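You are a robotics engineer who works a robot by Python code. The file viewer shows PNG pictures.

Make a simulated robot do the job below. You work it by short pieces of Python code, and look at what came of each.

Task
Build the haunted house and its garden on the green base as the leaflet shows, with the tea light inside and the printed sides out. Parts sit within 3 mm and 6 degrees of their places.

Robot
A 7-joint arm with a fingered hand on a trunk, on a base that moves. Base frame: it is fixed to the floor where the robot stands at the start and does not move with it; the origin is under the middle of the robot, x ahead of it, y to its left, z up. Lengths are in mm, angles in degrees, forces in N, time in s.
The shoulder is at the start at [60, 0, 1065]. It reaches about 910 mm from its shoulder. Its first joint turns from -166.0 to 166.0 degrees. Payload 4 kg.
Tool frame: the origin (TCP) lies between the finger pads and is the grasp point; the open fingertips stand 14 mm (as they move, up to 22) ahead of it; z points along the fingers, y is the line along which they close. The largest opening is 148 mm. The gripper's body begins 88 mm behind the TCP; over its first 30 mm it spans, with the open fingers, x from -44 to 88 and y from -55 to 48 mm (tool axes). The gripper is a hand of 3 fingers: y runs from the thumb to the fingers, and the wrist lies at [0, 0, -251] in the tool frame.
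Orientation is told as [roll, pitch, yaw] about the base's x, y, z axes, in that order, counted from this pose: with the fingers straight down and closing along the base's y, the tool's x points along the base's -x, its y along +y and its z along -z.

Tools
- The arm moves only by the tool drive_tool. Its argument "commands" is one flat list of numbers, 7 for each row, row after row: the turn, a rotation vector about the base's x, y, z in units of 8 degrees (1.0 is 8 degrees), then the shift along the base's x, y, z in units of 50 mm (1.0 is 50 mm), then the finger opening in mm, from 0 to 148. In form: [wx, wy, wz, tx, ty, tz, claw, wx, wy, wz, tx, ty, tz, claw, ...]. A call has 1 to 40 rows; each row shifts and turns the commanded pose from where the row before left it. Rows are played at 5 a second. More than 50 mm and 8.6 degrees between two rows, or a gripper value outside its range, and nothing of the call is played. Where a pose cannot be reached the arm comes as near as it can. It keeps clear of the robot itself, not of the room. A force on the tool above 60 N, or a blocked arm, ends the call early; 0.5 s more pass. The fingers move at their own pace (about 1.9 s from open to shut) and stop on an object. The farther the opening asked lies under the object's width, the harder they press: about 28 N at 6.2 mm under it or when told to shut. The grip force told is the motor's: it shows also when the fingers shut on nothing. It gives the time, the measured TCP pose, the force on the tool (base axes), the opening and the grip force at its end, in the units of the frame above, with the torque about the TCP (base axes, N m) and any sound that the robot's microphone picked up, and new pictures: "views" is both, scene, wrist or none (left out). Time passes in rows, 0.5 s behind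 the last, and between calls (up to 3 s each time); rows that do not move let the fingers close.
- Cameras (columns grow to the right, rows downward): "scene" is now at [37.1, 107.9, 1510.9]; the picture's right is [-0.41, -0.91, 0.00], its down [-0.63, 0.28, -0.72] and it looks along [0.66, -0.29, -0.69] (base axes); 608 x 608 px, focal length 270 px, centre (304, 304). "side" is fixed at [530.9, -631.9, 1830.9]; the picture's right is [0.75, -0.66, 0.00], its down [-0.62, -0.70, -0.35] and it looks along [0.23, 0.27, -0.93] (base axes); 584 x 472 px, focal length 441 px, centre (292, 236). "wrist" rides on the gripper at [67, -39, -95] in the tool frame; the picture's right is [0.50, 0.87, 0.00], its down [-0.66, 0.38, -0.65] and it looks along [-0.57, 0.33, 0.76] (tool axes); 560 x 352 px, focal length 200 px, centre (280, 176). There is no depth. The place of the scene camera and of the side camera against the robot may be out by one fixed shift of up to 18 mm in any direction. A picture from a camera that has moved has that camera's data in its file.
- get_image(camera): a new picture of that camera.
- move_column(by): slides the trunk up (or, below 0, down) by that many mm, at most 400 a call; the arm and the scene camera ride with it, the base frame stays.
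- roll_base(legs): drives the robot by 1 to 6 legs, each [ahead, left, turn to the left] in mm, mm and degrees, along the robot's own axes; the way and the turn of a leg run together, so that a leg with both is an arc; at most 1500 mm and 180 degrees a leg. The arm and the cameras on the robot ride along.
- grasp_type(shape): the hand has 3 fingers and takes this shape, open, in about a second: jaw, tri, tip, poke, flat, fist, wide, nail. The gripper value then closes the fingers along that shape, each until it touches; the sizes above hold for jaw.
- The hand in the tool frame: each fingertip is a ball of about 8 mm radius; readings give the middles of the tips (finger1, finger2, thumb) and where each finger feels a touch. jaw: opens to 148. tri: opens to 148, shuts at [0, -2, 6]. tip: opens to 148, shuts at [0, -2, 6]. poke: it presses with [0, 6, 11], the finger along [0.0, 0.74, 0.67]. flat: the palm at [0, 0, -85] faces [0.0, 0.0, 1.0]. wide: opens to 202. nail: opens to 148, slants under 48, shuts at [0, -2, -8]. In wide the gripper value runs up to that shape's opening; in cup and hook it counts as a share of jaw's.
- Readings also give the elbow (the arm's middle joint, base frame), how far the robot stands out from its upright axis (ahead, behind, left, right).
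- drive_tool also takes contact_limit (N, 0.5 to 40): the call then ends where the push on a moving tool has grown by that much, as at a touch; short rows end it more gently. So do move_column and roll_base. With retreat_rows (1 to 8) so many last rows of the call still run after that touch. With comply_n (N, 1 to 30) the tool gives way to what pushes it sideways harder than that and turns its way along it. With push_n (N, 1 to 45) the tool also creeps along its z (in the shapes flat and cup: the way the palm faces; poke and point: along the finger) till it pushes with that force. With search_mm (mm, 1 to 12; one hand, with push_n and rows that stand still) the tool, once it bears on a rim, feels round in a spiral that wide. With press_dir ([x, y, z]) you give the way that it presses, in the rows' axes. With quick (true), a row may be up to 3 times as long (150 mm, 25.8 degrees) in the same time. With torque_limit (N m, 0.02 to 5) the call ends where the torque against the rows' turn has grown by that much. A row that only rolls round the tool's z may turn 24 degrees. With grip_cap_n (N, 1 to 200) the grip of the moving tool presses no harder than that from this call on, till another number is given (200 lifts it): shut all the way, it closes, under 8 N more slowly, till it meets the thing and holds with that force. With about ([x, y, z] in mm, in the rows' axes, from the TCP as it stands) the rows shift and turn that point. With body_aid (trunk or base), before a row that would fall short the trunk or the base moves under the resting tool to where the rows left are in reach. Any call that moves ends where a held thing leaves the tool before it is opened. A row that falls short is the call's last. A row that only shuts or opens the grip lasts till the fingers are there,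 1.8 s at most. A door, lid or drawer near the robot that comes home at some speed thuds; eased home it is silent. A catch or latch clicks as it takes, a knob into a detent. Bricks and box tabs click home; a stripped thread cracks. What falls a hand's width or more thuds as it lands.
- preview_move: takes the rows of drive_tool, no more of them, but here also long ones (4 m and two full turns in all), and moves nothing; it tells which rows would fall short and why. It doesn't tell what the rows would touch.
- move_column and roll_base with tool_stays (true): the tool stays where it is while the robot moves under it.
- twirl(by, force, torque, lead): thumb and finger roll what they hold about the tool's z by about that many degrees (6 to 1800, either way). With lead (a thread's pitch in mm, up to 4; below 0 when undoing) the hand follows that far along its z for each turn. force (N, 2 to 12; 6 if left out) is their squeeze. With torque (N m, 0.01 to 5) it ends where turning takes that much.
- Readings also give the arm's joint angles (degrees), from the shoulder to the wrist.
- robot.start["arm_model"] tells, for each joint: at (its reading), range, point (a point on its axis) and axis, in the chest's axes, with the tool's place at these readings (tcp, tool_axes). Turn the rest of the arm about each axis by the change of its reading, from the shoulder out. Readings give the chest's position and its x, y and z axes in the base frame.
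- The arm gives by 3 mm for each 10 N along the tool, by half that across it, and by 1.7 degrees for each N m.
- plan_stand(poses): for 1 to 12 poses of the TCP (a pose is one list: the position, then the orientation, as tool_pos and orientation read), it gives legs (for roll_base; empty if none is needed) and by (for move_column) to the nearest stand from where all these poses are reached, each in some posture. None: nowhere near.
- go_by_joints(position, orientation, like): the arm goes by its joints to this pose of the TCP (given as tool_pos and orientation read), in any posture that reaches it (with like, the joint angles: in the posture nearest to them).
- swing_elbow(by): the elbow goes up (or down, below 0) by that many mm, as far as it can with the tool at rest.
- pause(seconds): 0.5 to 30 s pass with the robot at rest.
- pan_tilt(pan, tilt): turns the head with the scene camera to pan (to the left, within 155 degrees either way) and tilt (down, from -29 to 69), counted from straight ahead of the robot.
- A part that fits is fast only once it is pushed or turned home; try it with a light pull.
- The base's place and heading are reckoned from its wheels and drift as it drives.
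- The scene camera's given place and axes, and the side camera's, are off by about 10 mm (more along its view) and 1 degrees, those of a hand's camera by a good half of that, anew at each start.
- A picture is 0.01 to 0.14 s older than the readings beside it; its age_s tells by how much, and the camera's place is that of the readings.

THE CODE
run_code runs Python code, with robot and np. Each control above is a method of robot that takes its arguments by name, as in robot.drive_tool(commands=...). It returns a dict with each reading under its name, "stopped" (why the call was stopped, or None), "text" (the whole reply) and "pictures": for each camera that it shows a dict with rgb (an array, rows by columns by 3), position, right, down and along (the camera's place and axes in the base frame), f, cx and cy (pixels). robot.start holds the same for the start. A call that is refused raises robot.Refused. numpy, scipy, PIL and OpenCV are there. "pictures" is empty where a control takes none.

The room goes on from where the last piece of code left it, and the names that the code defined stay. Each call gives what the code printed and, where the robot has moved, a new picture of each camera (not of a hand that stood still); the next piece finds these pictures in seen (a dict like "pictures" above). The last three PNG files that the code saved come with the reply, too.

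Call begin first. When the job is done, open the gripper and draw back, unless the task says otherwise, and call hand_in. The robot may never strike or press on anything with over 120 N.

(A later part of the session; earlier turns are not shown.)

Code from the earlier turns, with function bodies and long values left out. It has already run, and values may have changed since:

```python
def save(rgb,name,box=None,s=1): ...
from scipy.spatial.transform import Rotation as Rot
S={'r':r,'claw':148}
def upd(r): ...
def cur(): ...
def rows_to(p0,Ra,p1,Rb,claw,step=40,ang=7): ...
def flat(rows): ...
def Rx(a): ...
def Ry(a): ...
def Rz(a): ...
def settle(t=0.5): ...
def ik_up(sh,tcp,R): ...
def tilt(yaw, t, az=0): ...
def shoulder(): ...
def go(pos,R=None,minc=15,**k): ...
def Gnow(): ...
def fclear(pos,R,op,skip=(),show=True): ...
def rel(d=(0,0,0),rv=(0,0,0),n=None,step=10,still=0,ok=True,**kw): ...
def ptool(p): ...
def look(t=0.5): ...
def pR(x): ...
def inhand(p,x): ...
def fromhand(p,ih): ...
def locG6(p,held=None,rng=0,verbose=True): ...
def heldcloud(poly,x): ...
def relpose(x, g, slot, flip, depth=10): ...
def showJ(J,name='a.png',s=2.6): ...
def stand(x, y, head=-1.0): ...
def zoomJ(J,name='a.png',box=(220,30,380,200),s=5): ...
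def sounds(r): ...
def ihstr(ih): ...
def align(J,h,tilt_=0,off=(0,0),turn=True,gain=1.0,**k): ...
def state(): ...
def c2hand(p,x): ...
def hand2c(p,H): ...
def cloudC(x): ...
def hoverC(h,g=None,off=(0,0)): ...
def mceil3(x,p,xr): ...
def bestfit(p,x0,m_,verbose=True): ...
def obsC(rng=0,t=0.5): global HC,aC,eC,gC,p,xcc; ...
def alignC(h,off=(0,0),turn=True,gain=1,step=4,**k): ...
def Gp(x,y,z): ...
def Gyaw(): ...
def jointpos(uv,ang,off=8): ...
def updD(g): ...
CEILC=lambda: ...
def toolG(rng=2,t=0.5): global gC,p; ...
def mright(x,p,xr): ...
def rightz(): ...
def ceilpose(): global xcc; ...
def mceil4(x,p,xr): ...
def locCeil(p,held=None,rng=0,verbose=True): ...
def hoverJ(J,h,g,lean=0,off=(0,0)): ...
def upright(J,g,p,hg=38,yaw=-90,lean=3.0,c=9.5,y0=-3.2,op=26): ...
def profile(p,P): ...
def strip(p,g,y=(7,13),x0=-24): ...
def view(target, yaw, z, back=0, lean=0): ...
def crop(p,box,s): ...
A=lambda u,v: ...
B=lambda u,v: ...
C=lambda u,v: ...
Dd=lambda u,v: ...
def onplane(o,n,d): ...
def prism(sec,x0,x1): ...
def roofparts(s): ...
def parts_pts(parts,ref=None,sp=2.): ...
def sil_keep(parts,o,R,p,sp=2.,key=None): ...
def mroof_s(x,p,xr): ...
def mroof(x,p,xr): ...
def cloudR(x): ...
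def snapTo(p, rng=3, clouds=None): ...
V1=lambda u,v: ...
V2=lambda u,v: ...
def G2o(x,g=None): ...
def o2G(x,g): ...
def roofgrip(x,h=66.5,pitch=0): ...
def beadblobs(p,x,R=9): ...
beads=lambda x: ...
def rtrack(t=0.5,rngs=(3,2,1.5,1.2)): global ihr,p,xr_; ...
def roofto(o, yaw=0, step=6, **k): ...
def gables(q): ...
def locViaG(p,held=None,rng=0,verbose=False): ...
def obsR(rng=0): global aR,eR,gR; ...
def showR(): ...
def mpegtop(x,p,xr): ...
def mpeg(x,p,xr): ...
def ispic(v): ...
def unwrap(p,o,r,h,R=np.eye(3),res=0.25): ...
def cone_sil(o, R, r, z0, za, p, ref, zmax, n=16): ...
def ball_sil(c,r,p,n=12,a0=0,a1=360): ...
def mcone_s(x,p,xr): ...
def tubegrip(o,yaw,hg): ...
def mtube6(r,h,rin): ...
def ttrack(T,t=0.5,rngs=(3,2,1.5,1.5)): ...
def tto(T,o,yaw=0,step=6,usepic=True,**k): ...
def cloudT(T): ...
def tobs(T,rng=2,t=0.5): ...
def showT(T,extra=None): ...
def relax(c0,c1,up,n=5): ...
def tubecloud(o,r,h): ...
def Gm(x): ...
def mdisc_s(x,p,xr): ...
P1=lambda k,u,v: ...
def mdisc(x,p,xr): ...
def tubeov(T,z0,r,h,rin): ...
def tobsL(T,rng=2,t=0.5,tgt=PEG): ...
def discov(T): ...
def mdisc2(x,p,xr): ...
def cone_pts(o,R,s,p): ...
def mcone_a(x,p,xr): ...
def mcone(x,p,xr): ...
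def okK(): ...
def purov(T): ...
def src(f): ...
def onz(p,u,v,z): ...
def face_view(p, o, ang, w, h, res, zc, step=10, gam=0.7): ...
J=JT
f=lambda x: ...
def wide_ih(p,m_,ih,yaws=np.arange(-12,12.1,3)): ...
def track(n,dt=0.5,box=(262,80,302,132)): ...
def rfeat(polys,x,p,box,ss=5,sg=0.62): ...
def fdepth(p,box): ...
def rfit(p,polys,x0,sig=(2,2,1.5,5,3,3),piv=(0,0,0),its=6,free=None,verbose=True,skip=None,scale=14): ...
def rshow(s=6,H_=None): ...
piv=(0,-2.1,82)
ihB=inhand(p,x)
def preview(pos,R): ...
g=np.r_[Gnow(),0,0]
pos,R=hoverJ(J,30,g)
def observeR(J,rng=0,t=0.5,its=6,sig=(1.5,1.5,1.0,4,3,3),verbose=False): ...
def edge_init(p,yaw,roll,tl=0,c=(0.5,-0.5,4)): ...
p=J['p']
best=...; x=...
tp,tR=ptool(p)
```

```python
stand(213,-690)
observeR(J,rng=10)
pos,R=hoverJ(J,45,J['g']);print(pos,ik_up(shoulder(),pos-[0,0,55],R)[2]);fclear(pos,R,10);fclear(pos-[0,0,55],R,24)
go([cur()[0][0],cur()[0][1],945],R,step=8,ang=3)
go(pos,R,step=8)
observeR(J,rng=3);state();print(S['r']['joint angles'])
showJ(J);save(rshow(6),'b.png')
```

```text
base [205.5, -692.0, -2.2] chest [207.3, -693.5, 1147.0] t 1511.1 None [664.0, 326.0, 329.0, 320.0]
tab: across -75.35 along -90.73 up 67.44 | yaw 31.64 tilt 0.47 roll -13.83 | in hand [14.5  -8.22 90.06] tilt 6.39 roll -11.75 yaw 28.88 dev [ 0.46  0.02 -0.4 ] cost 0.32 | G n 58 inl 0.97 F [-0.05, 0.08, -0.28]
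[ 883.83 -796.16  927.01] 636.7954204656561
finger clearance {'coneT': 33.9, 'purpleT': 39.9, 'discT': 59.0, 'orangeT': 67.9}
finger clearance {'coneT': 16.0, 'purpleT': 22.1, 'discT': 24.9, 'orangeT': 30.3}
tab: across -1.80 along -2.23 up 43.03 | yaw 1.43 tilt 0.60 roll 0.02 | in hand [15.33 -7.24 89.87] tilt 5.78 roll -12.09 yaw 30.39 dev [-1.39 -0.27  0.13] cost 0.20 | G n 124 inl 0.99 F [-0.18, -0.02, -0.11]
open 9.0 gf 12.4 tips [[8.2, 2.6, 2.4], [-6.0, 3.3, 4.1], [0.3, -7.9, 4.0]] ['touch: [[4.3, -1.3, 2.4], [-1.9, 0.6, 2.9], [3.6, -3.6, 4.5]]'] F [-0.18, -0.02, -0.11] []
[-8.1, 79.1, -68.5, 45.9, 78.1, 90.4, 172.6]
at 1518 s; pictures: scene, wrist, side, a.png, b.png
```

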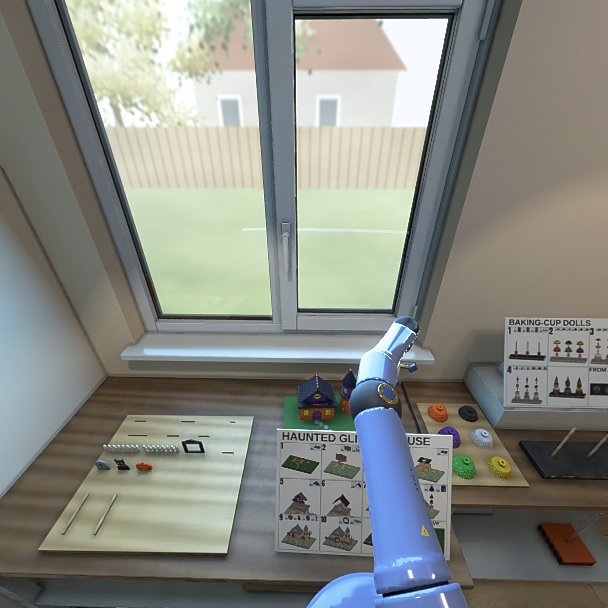

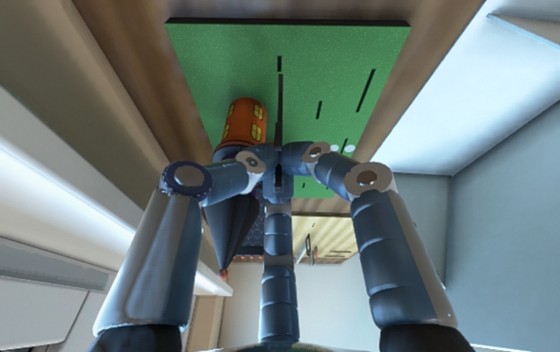

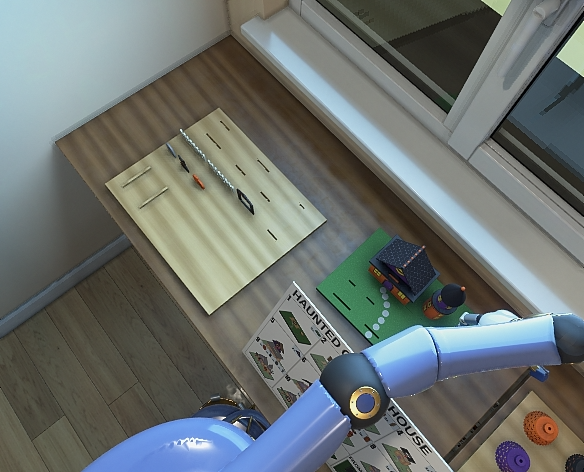

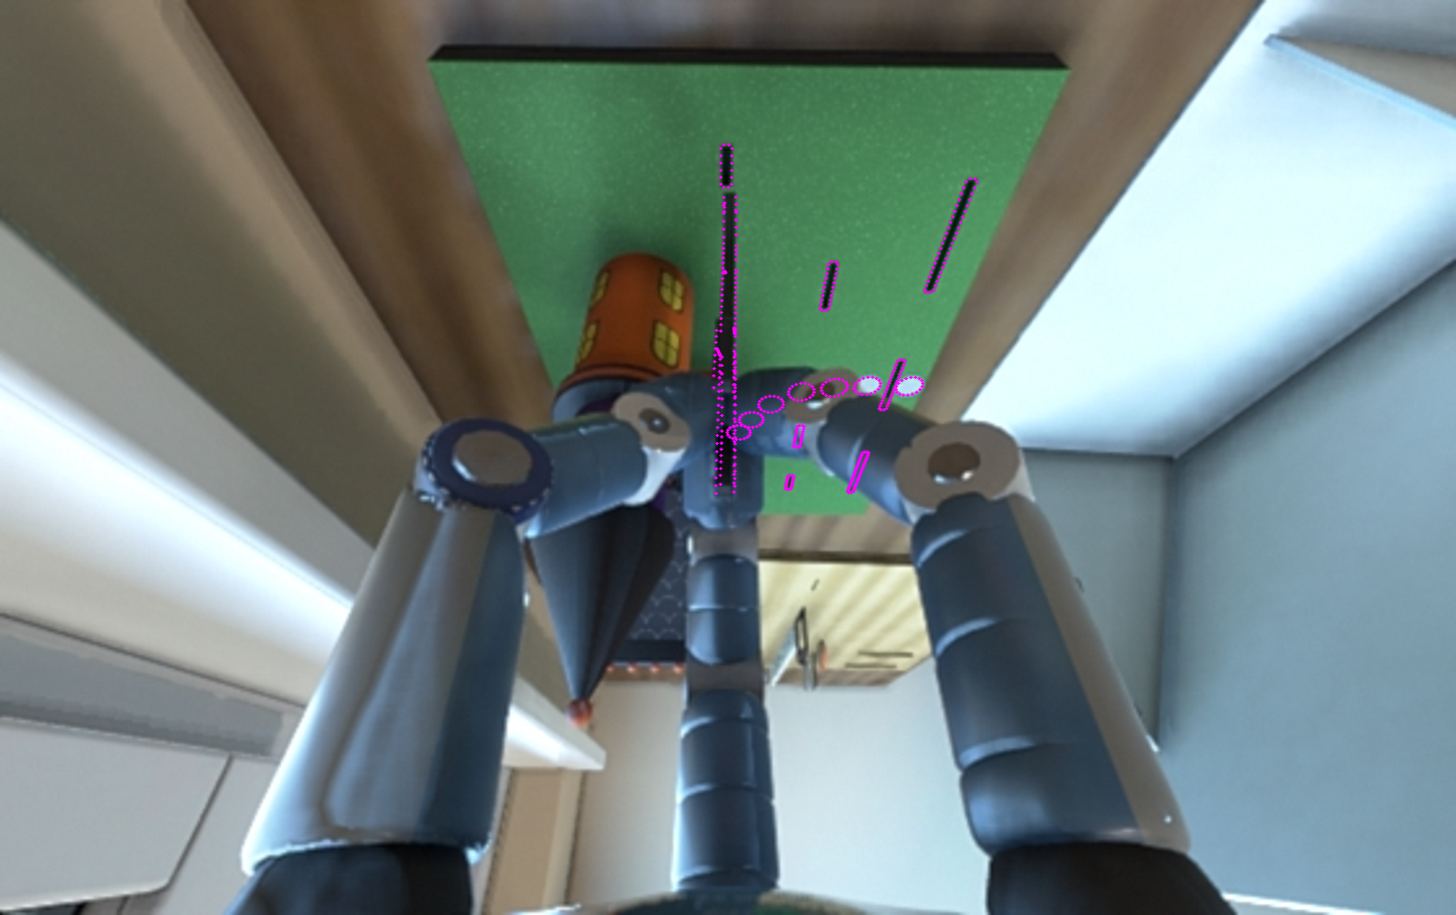

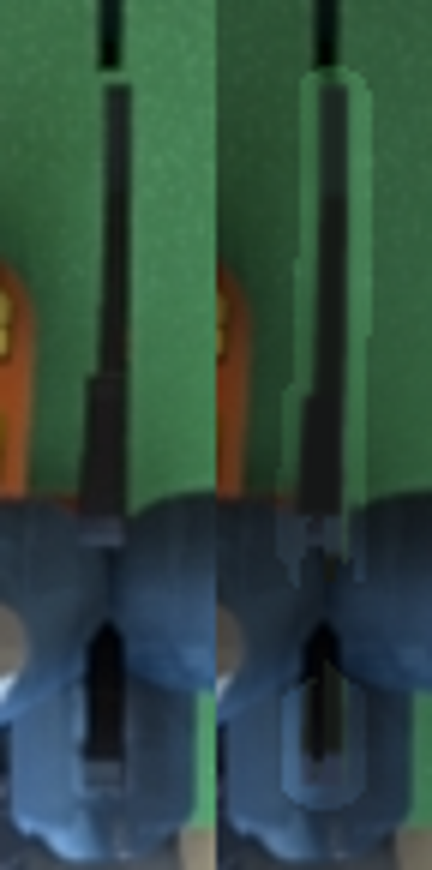

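```python
align(J,24,turn=True);observeR(J);im1=rshow(6,900)
align(J,8,turn=abs(J['a'][0])>1.2);observeR(J,sig=(1,0.15,0.15,3,2,0.15));im2=rshow(6,900);state();print(S['r']['joint angles'])
zoomJ(J,'a.png',box=(240,40,340,200),s=6);save(np.hstack([im1,im2]),'b.png')
```

```text
tab: across -0.12 along -2.15 up 24.51 | yaw -0.27 tilt 0.08 roll -1.24 | in hand [17.25 -8.53 89.43] tilt 6.39 roll -13.08 yaw 30.08 dev [ 0.11 -2.55 -0.11] cost 0.20 | G n 106 inl 1.00 F [-0.04, 0.06, 0.2]
tab: across -0.52 along -0.31 up 7.28 | yaw -0.29 tilt 0.38 roll -1.35 | in hand [17.57 -8.22 89.38] tilt 6.15 roll -13.32 yaw 30.02 dev [-0.49 -0.14  0.01] cost 0.18 | G n 98 inl 1.00 F [-0.18, -0.51, -0.22]
open 9.6 gf 13.1 tips [[8.2, 2.6, 2.4], [-6.0, 3.4, 2.5], [-0.3, -8.8, 3.3]] ['touch: [[4.8, -1.9, 3.5], [-1.8, 0.7, 3.6], [3.4, -3.8, 4.0]]'] F [-0.18, -0.51, -0.22] []
[-9.8, 82.5, -69.2, 48.5, 81.7, 87.1, 172.0]
at 1523 s; pictures: scene, wrist, side, a.png, b.png
```

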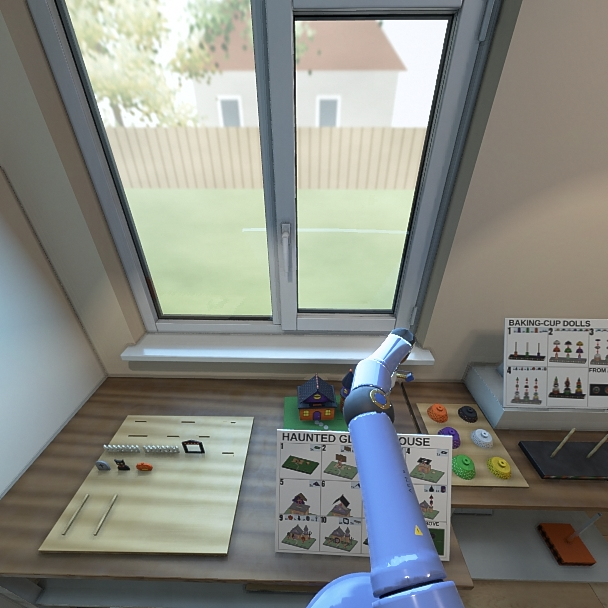

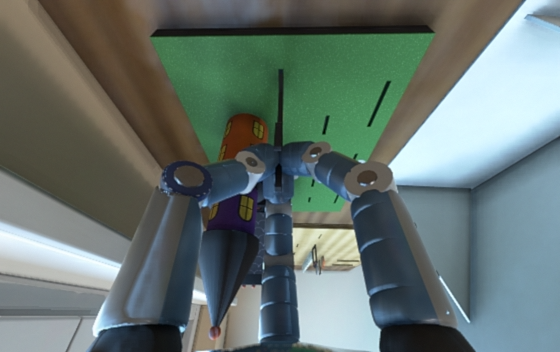

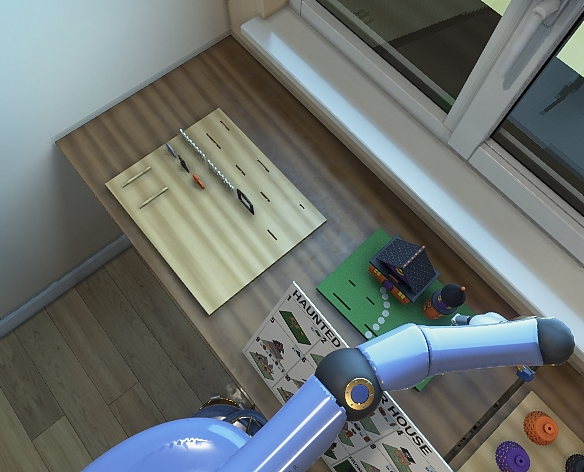

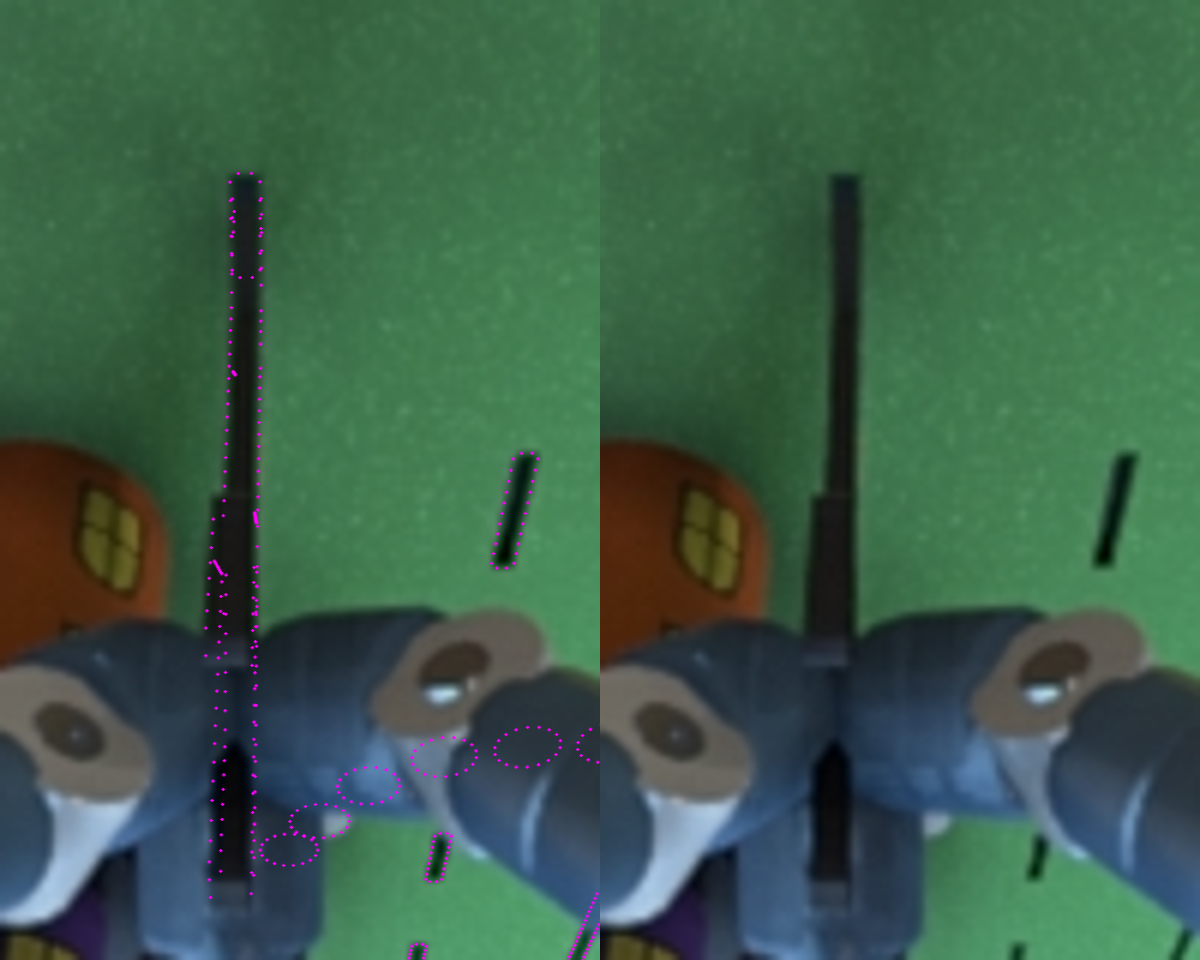

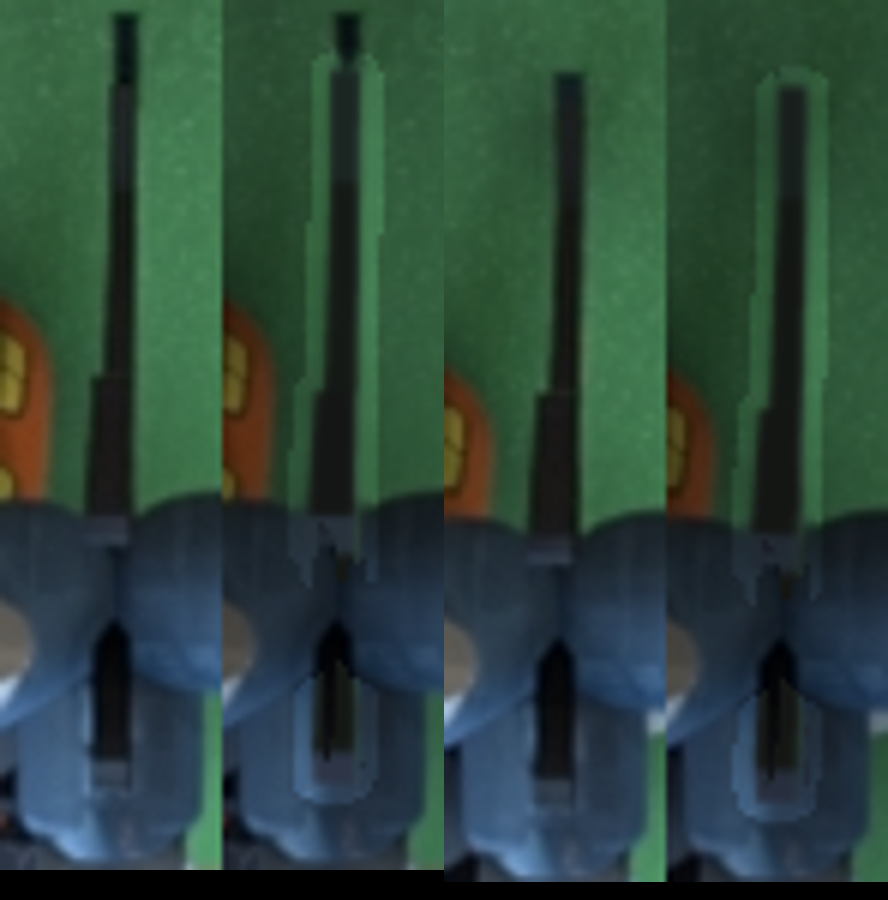

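```python
align(J,3,turn=False,off=(0,-2.2));observeR(J,sig=(1,1.5,0.7,3,2,2),its=8);im2=rshow(8,1200);state()
zoomJ(J,'a.png',box=(255,55,305,135),s=10);save(im2,'b.png')
```

```text
tab: across 0.19 along -0.48 up 2.83 | yaw 0.12 tilt 0.01 roll -0.92 | in hand [16.57 -8.35 89.36] tilt 6.30 roll -12.78 yaw 30.53 dev [0.69 0.83 0.23] cost 0.18 | G n 96 inl 1.00 F [0.06, 0.08, -0.28]
open 9.3 gf 13.0 tips [[8.2, 2.6, 2.4], [-5.0, 2.7, 3.1], [0.9, -8.2, 4.3]] ['touch: [[4.7, -1.3, 2.5], [-2.7, 1.1, 2.7], [2.9, -4.8, 3.8]]'] F [0.06, 0.08, -0.28] []
at 1524 s; pictures: scene, wrist, side, a.png, b.png
```

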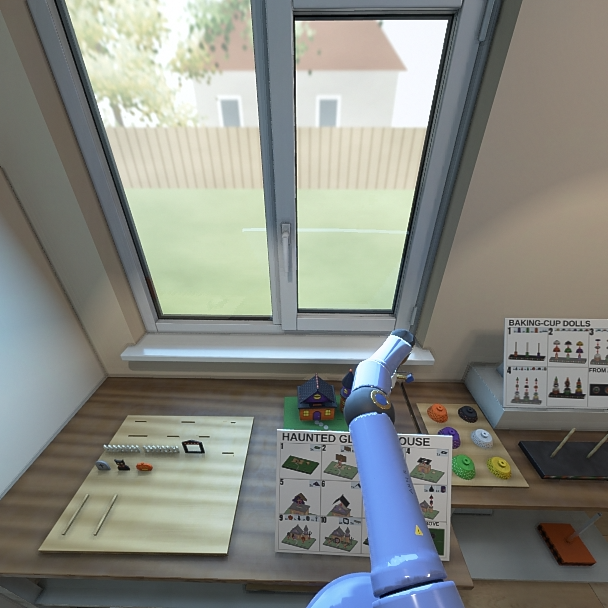

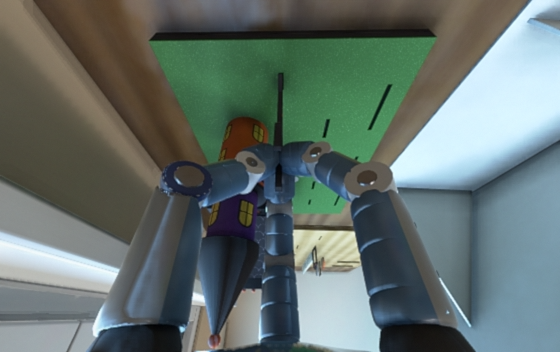

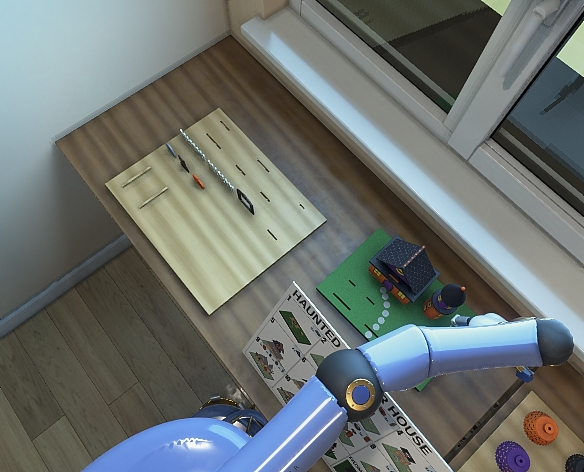

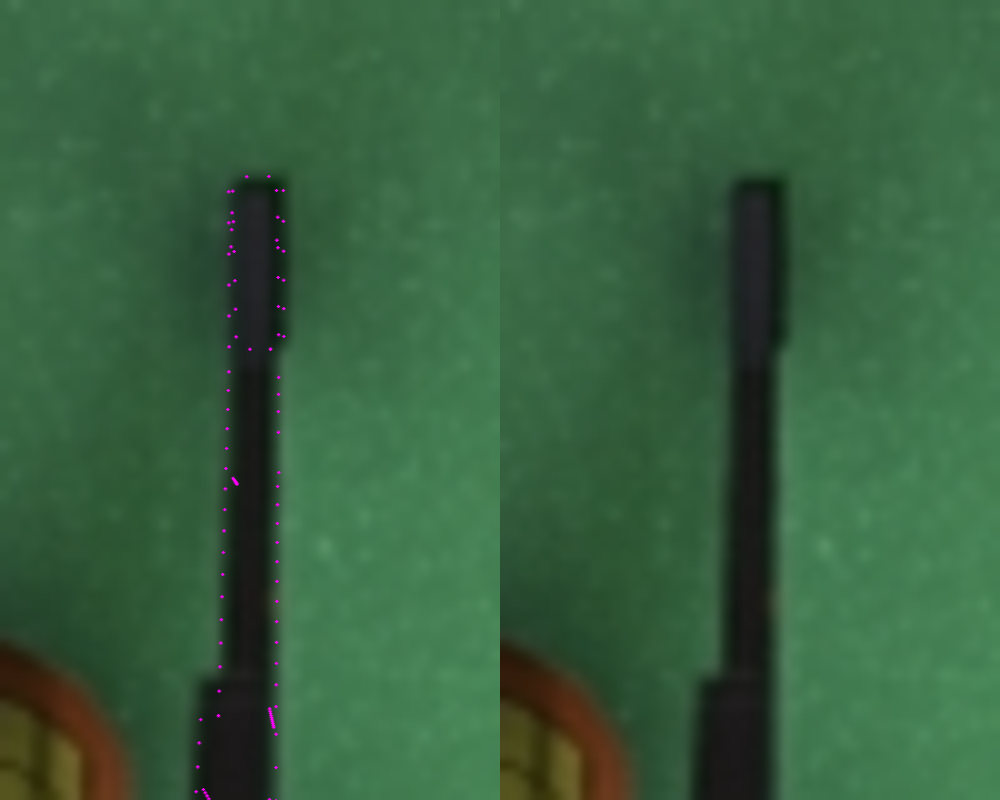

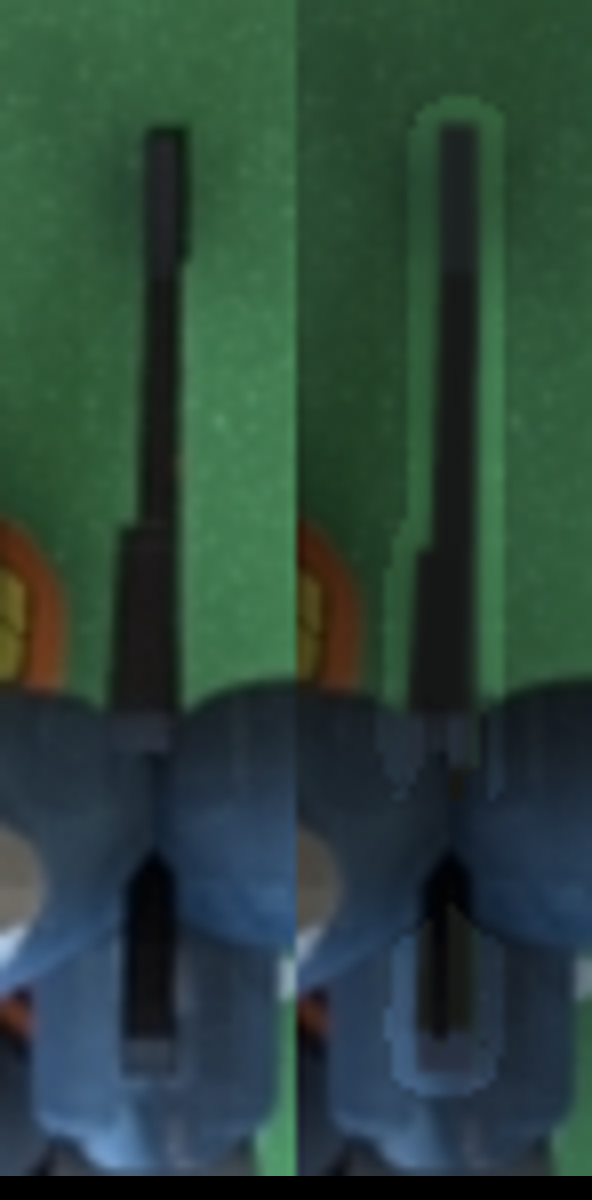

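```python
r=rel([-0.55,-0.2,-1.5],step=0.5);r=rel([0,0,-6],step=0.5,contact_limit=1.2);print(sounds(r));observeR(J,sig=(1,1.5,0.7,3,2,2),its=8);state()
zoomJ(J,'a.png',box=(255,55,305,135),s=10)
```

```text
[]
tab: across 0.43 along 0.32 up -3.09 | yaw -0.32 tilt 0.08 roll -0.14 | in hand [15.31 -7.25 90.01] tilt 5.72 roll -12.18 yaw 30.15 dev [-0.3   1.9  -0.22] cost 0.19 | G n 100 inl 0.99 F [-0.24, -0.08, -0.33]
open 9.3 gf 12.3 tips [[8.2, 2.6, 2.4], [-5.3, 3.7, 2.5], [0.2, -8.6, 4.1]] ['touch: [[4.9, -0.6, 2.6], [-1.3, 0.9, 2.8], [3.5, -4.0, 3.4]]'] F [-0.24, -0.08, -0.33] []
at 1529 s; pictures: scene, wrist, side, a.png
```

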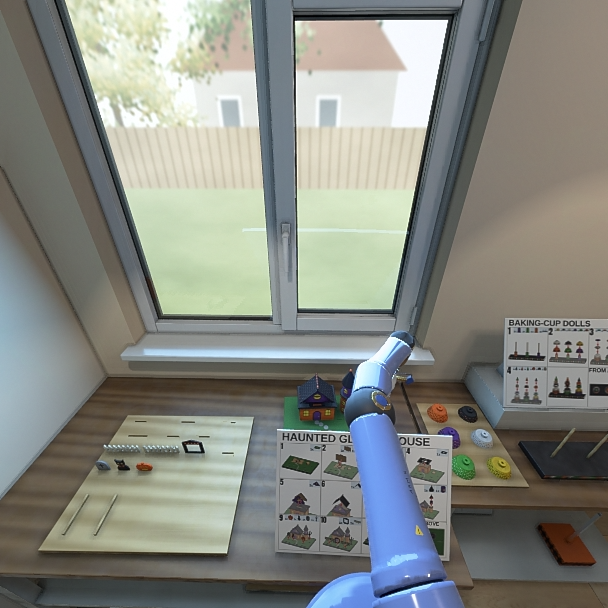

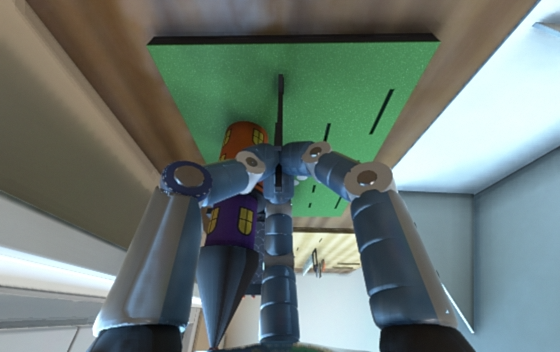

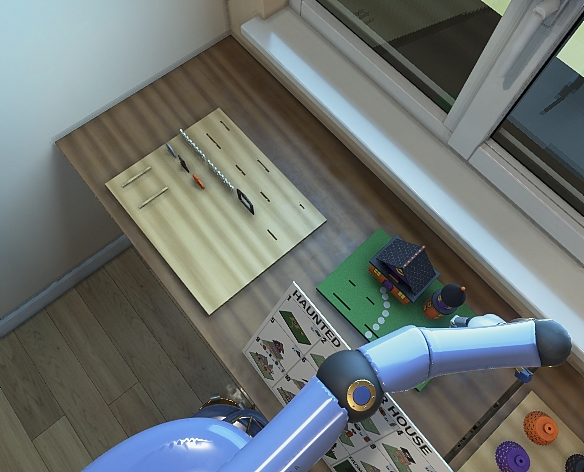

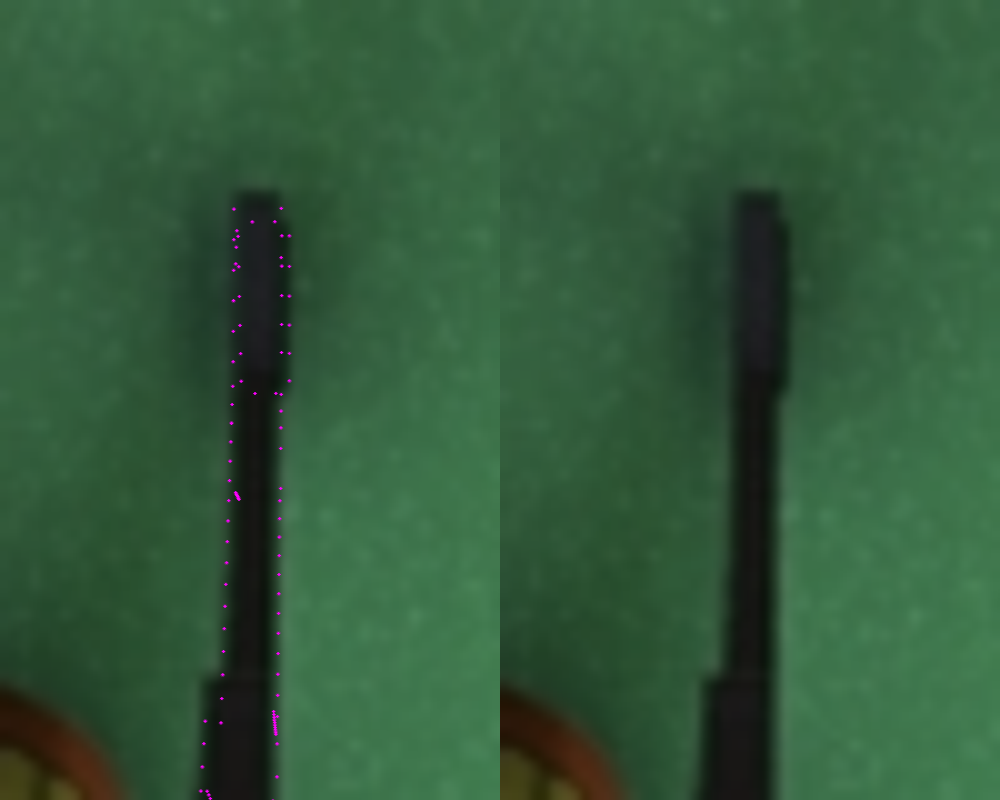

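```python
z0=cur()[0][2];r=rel([-0.5,0,-1.0],step=0.5,contact_limit=1.2)
if not r['stopped']: r=rel([0,0,-9],step=0.5,contact_limit=1.5)
print(sounds(r),'went',z0-cur()[0][2]);observeR(J,sig=(1,1.5,0.7,3,2,2),its=8);state()
zoomJ(J,'a.png',box=(255,55,305,135),s=10)
```

```text
STOP stopped in row 18: the force on the tool changed by as much as was asked; the commanded pose now lies on the row's line, as far along as the tool got
[] went 9.699999999999932
tab: across -0.31 along 1.72 up -13.22 | yaw -0.22 tilt 0.05 roll 1.02 | in hand [14.04 -6.66 89.87] tilt 5.28 roll -11.21 yaw 30.41 dev [0.16 1.51 0.46] cost 0.16 | G n 111 inl 0.99 F [-0.08, 0.05, 0.57]
open 9.4 gf 12.4 tips [[8.2, 2.6, 2.4], [-5.3, 3.7, 2.5], [-0.3, -8.0, 3.9]] ['touch: [[5.2, -1.5, 3.0], [-2.5, 0.8, 3.1], [3.3, -4.4, 4.2]]'] F [-0.08, 0.05, 0.57] []
at 1534 s; pictures: scene, wrist, side, a.png
```

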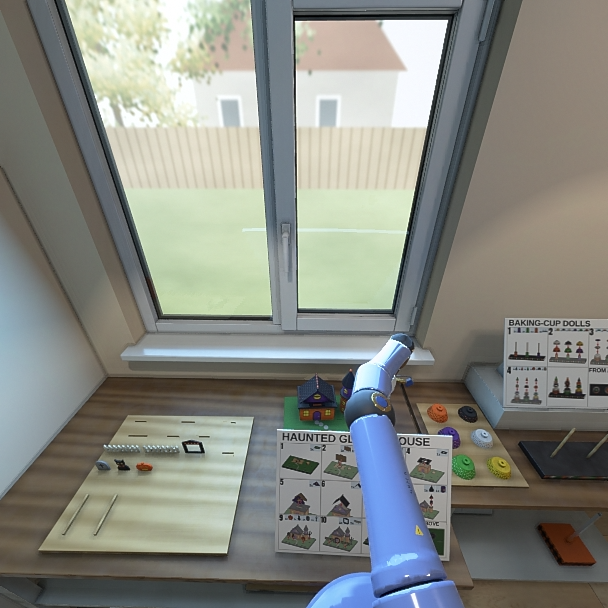

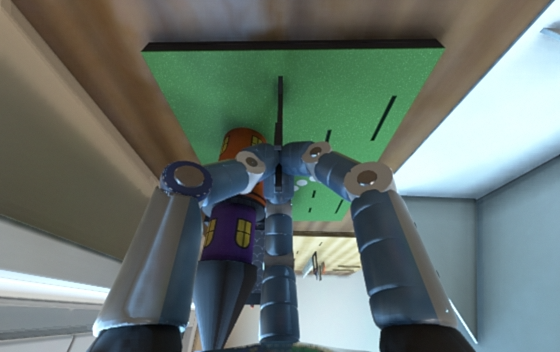

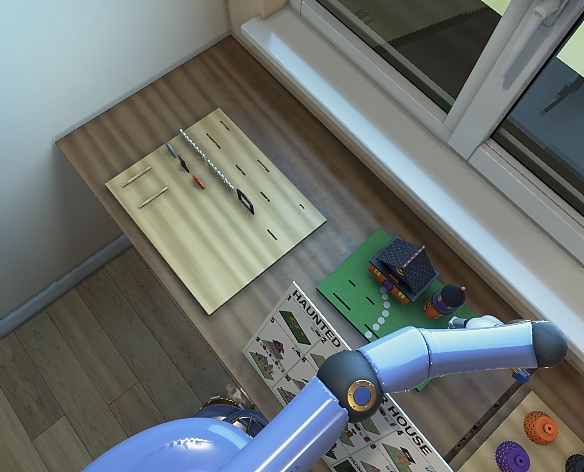

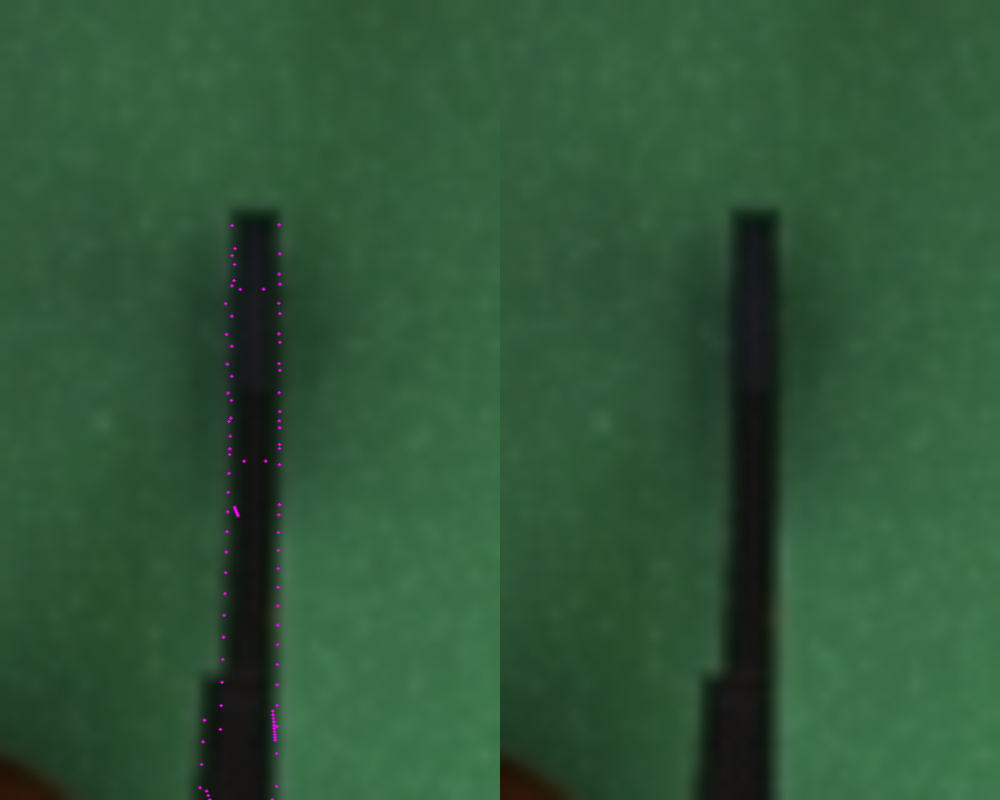

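```python
z0=cur()[0][2];r=rel([0,0,-2],step=0.4,contact_limit=2.0);print('went',z0-cur()[0][2]);settle(0.5);state()
rel([0,0,0.4])
S['claw']=9.5;upd(robot.drive_tool(commands=flat([[0]*6+[c] for c in (3.2,6.4,9.5,9.5)])));settle(0.7);state()
observeR(J,sig=(1,1.5,0.7,3,2,2),its=8)
zoomJ(J,'a.png',box=(235,55,325,215),s=6)
```

```text
STOP stopped in row 5: the force on the tool changed by as much as was asked; the commanded pose now lies on the row's line, as far along as the tool got
went 0.20000000000004547
open 10.0 gf 12.8 tips [[8.2, 2.6, 2.4], [-5.1, 2.9, 2.6], [-0.3, -8.0, 3.9]] ['touch: [[5.0, -1.0, 2.4], [-3.2, 2.9, 3.1], [2.6, -3.8, 3.6]]'] F [-0.41, 0.48, 1.1] []
open 8.9 gf 0.0 tips [[7.5, 4.3, 3.9], [-6.1, 3.0, 2.8], [-0.2, -9.0, 5.2]] ['touch: [[5.6, -0.7, 3.9], [-5.1, 2.9, 2.9], [2.5, -4.5, 3.9]]'] F [0.02, 0.41, 2.16] []
tab: across -0.29 along 1.98 up -13.27 | yaw -0.34 tilt -0.06 roll 1.08 | in hand [14.12 -6.73 89.71] tilt 5.35 roll -11.11 yaw 30.31 dev [ 0.04 -0.12  0.13] cost 0.19 | G n 132 inl 0.99 F [0.06, -0.12, 1.18]
at 1540 s; pictures: scene, wrist, side, a.png
```

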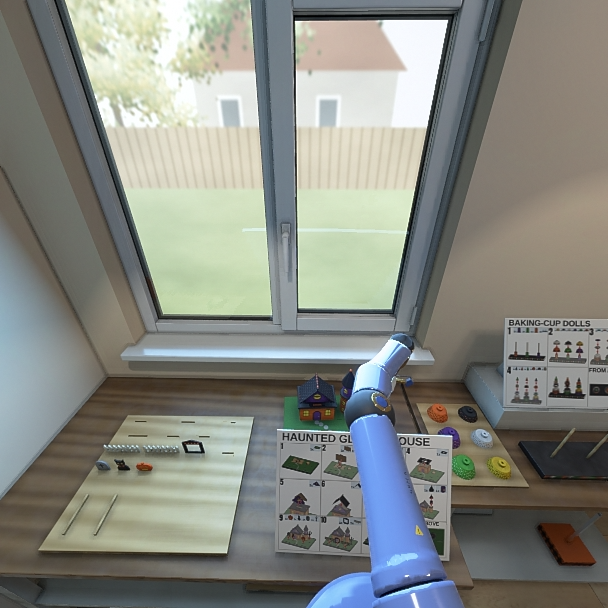

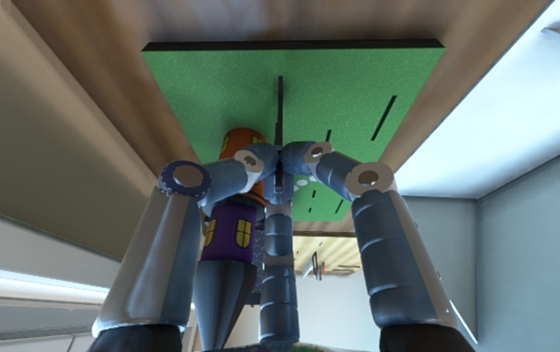

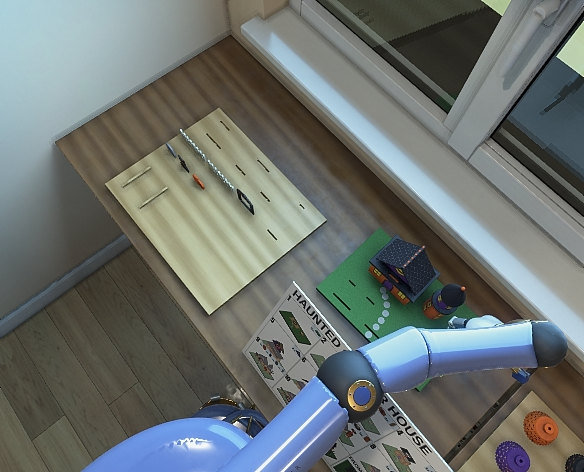

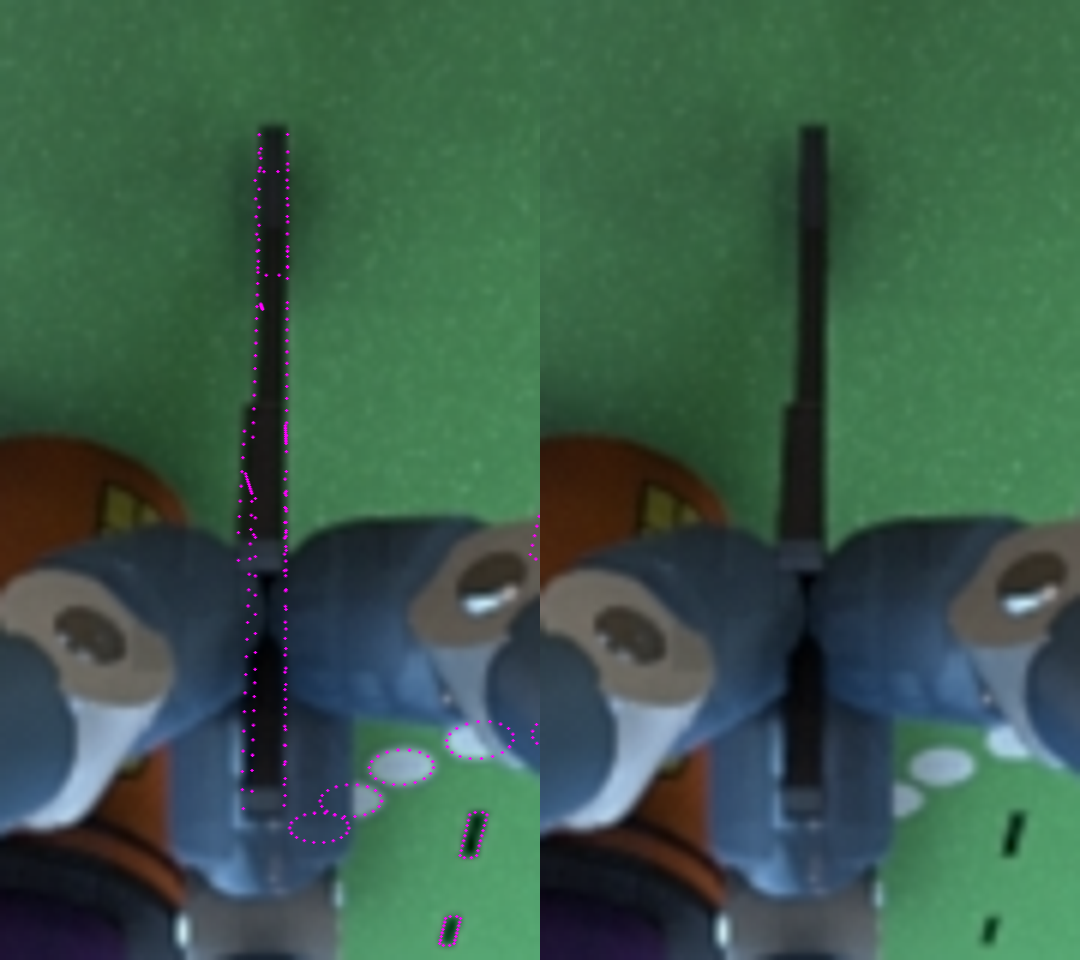

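```python
def touches(): 
    return S['r'].get('touch')
for c in (12.7,15.9):
    S['claw']=c;upd(robot.drive_tool(commands=flat([[0]*6+[c]]*3)));settle(0.7);state()
    if all(t is None for t in (touches() or [None])): break
print(touches())
observeR(J,sig=(1,1.5,0.7,3,2,2),its=8)
zoomJ(J,'a.png',box=(235,55,325,215),s=6)
```

```text
open 13.5 gf 0.1 tips [[7.6, 3.7, 2.6], [-6.8, 3.8, 2.7], [0.3, -9.5, 2.9]] ['touch: [[5.1, -0.6, 3.6], [-13.3, 8.7, 2.0], [3.3, -3.7, 3.0]]'] F [-0.12, 0.09, -0.13] []
open 15.5 gf 0.0 tips [[11.1, 4.7, 2.6], [-9.1, 5.3, 3.6], [0.3, -9.5, 2.9]] ['touch: [[3.8, -0.1, 3.8], [-3.4, 2.7, 3.4], [2.1, -2.6, 2.4]]'] F [0.26, -0.12, -0.04] []
[[3.8, -0.1, 3.8], [-3.4, 2.7, 3.4], [2.1, -2.6, 2.4]]
tab: across 0.05 along 1.18 up -12.88 | yaw -1.41 tilt -0.44 roll -1.02 | in hand [14.11 -6.77 89.1 ] tilt 6.74 roll -12.71 yaw 28.99 dev [ 0.09 -0.51  0.6 ] cost 0.21 | G n 156 inl 0.99 F [-0.25, 0.09, -0.35]
at 1544 s; pictures: scene, wrist, side, a.png
```

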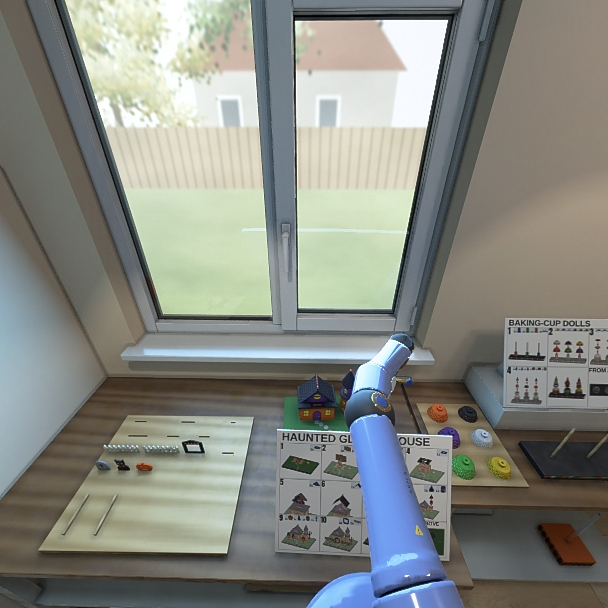

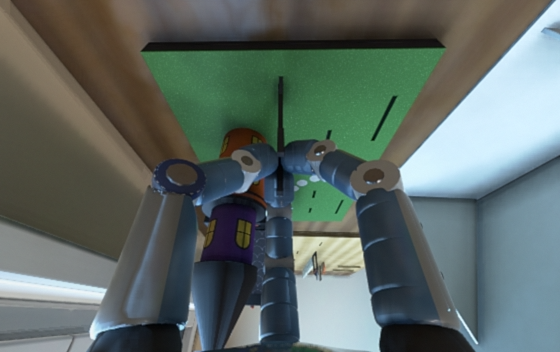

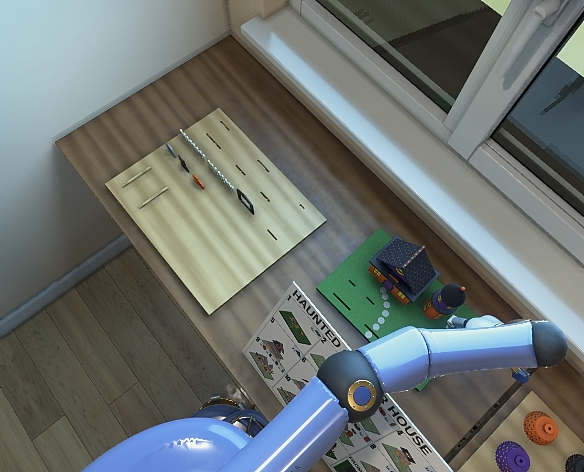

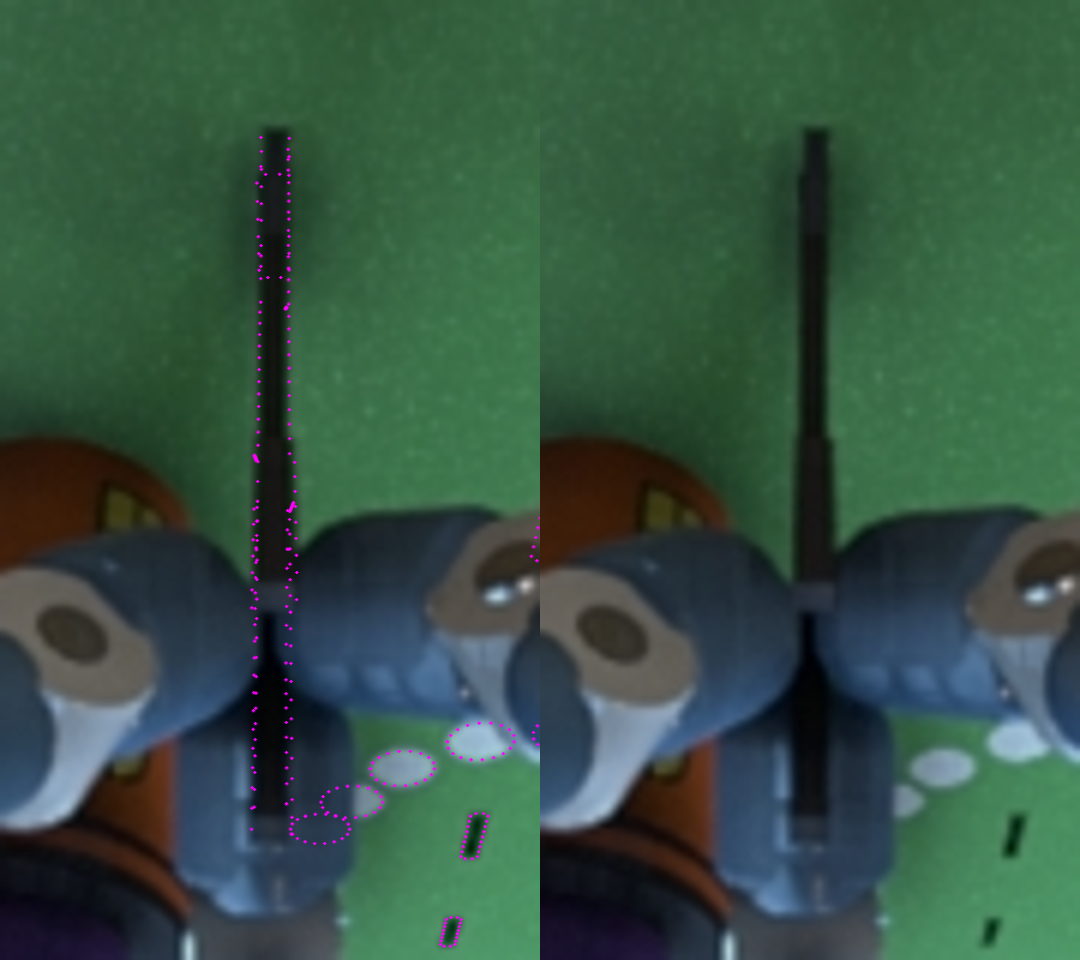

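```python
print(J['p0']['tips'],J['p1']['tips'],S['r']['fingertips']);tp,tR=cur();e2=tR@[np.cos(np.radians(150)),np.sin(np.radians(150)),0];print(tp,e2,tR[:,2])
print(S['r']['text'][-900:])
fclear(tp-e2*12+[-6,0,0],tR,40);print(ik_up(shoulder(),tp-e2*14,tR)[2])
```

```text
[[24.1, 14.1, 5.2], [-24.3, 13.7, 4.9], [-0.7, -28.0, 5.6]] [[17.4, 8.4, 6.0], [-16.4, 8.5, 5.8], [-0.2, -18.7, 5.3]] [[10.0, 4.7, 3.0], [-9.1, 5.3, 3.6], [0.3, -9.5, 2.9]]
[ 884.5 -794.6  868.9] [0.01 0.97 0.23] [ 0.02  0.23 -0.97]
t: 1543.9
tool_pos: [884.5, -794.6, 868.9]
orientation: [5.9, -12.1, 58.7]
force: [-0.2, 0.5, 0.6]
mean force: [-0.25, 0.09, -0.35]
torque: [0.02, 0.0, -0.01]
opening: 16.3
finger_force: 0.0
shape: tri
fingertips: [[10.0, 4.7, 3.0], [-9.1, 5.3, 3.6], [0.3, -9.5, 2.9]]
touch: [[3.9, -0.2, 2.8], [-5.9, 2.6, 2.8], [2.3, -2.8, 2.6]]
joint angles: [-9.1, 84.2, -67.9, 47.7, 81.8, 85.3, 171.8]
elbow: [606.9, -687.9, 1168.2]
trunk travel left (down, up): [-583.0, 7.0]
robot x, y, heading: [205.6, -691.7, -2.2]
stands out: [736.0, 326.0, 329.0, 320.0]
chest position: [206.5, -693.2, 1148.4]
chest axes: [[0.9995, -0.0323, -0.0002], [0.0323, 0.9995, 0.0], [0.0002, 0.0, 1.0]]
head pan, tilt: [0.0, 29.9]
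stops so far: 2
finger clearance {'coneT': 23.2, 'purpleT': 28.4, 'discT': 30.0, 'orangeT': 35.1}
637.398422069258
at 1544 s; pictures: none, as the robot has not moved
```

```python
tp,tR=cur();W2=tp+tR@np.array([-6.6,3.6,3.0]);eh=np.array([0,1.,0])
def off2():
    tp,tR=cur();return tp+tR@np.array(S['r']['fingertips'][1])-W2
rel(-eh*2.5,step=1.3);settle(0.5);state();print(off2())
for c in (19.1,22.3,25.5):
    o=off2();S['claw']=c;rel(-eh*(1.6+np.clip(o[1],-1,4)),n=1,still=2);settle(0.5);state();print(c,off2())
observeR(J,sig=(3,3,0.7,3,2,2),its=8)
save(crop(J['p'],(215,55,345,235),5),'a.png')
```

```text
open 16.4 gf 0.0 tips [[10.0, 4.7, 3.0], [-8.2, 4.3, 1.8], [0.3, -9.5, 2.9]] ['touch: [[5.7, -0.6, 3.2], [-9.3, 5.0, 3.2], [4.7, -4.0, 3.2]]'] F [-0.13, 0.13, 0.2] []
[-0.6  -1.59  2.87]
open 18.6 gf 0.0 tips [[10.8, 4.4, 2.6], [-9.6, 5.3, 3.0], [0.0, -12.7, 3.2]] ['touch: [-, [-10.6, 5.9, 4.5], -]'] F [0.24, 0.04, 0.63] []
19.1 [-0.44 -0.15  0.7 ]
open 23.7 gf 0.1 tips [[15.5, 8.9, 5.9], [-17.0, 8.8, 5.1], [-0.5, -19.7, 6.0]] [] F [-0.36, 0.03, -0.14] []
22.3 [ 0.65  6.07 -0.84]
open 27.0 gf 0.0 tips [[17.6, 9.2, 5.6], [-17.0, 10.0, 4.8], [-0.4, -21.4, 6.0]] [] F [0.23, -0.27, 0.34] []
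25.5 [-1.19  1.9   0.94]
tab: across -0.21 along 2.42 up -13.49 | yaw -1.70 tilt 0.22 roll 0.96 | in hand [ 4.92 -1.76 92.56] tilt 5.19 roll -11.34 yaw 28.94 dev [ 0.15 11.34 -0.74] cost 0.24 | G n 178 inl 0.99 F [-0.11, -0.27, -0.05]
at 1550 s; pictures: scene, wrist, side, a.png
```

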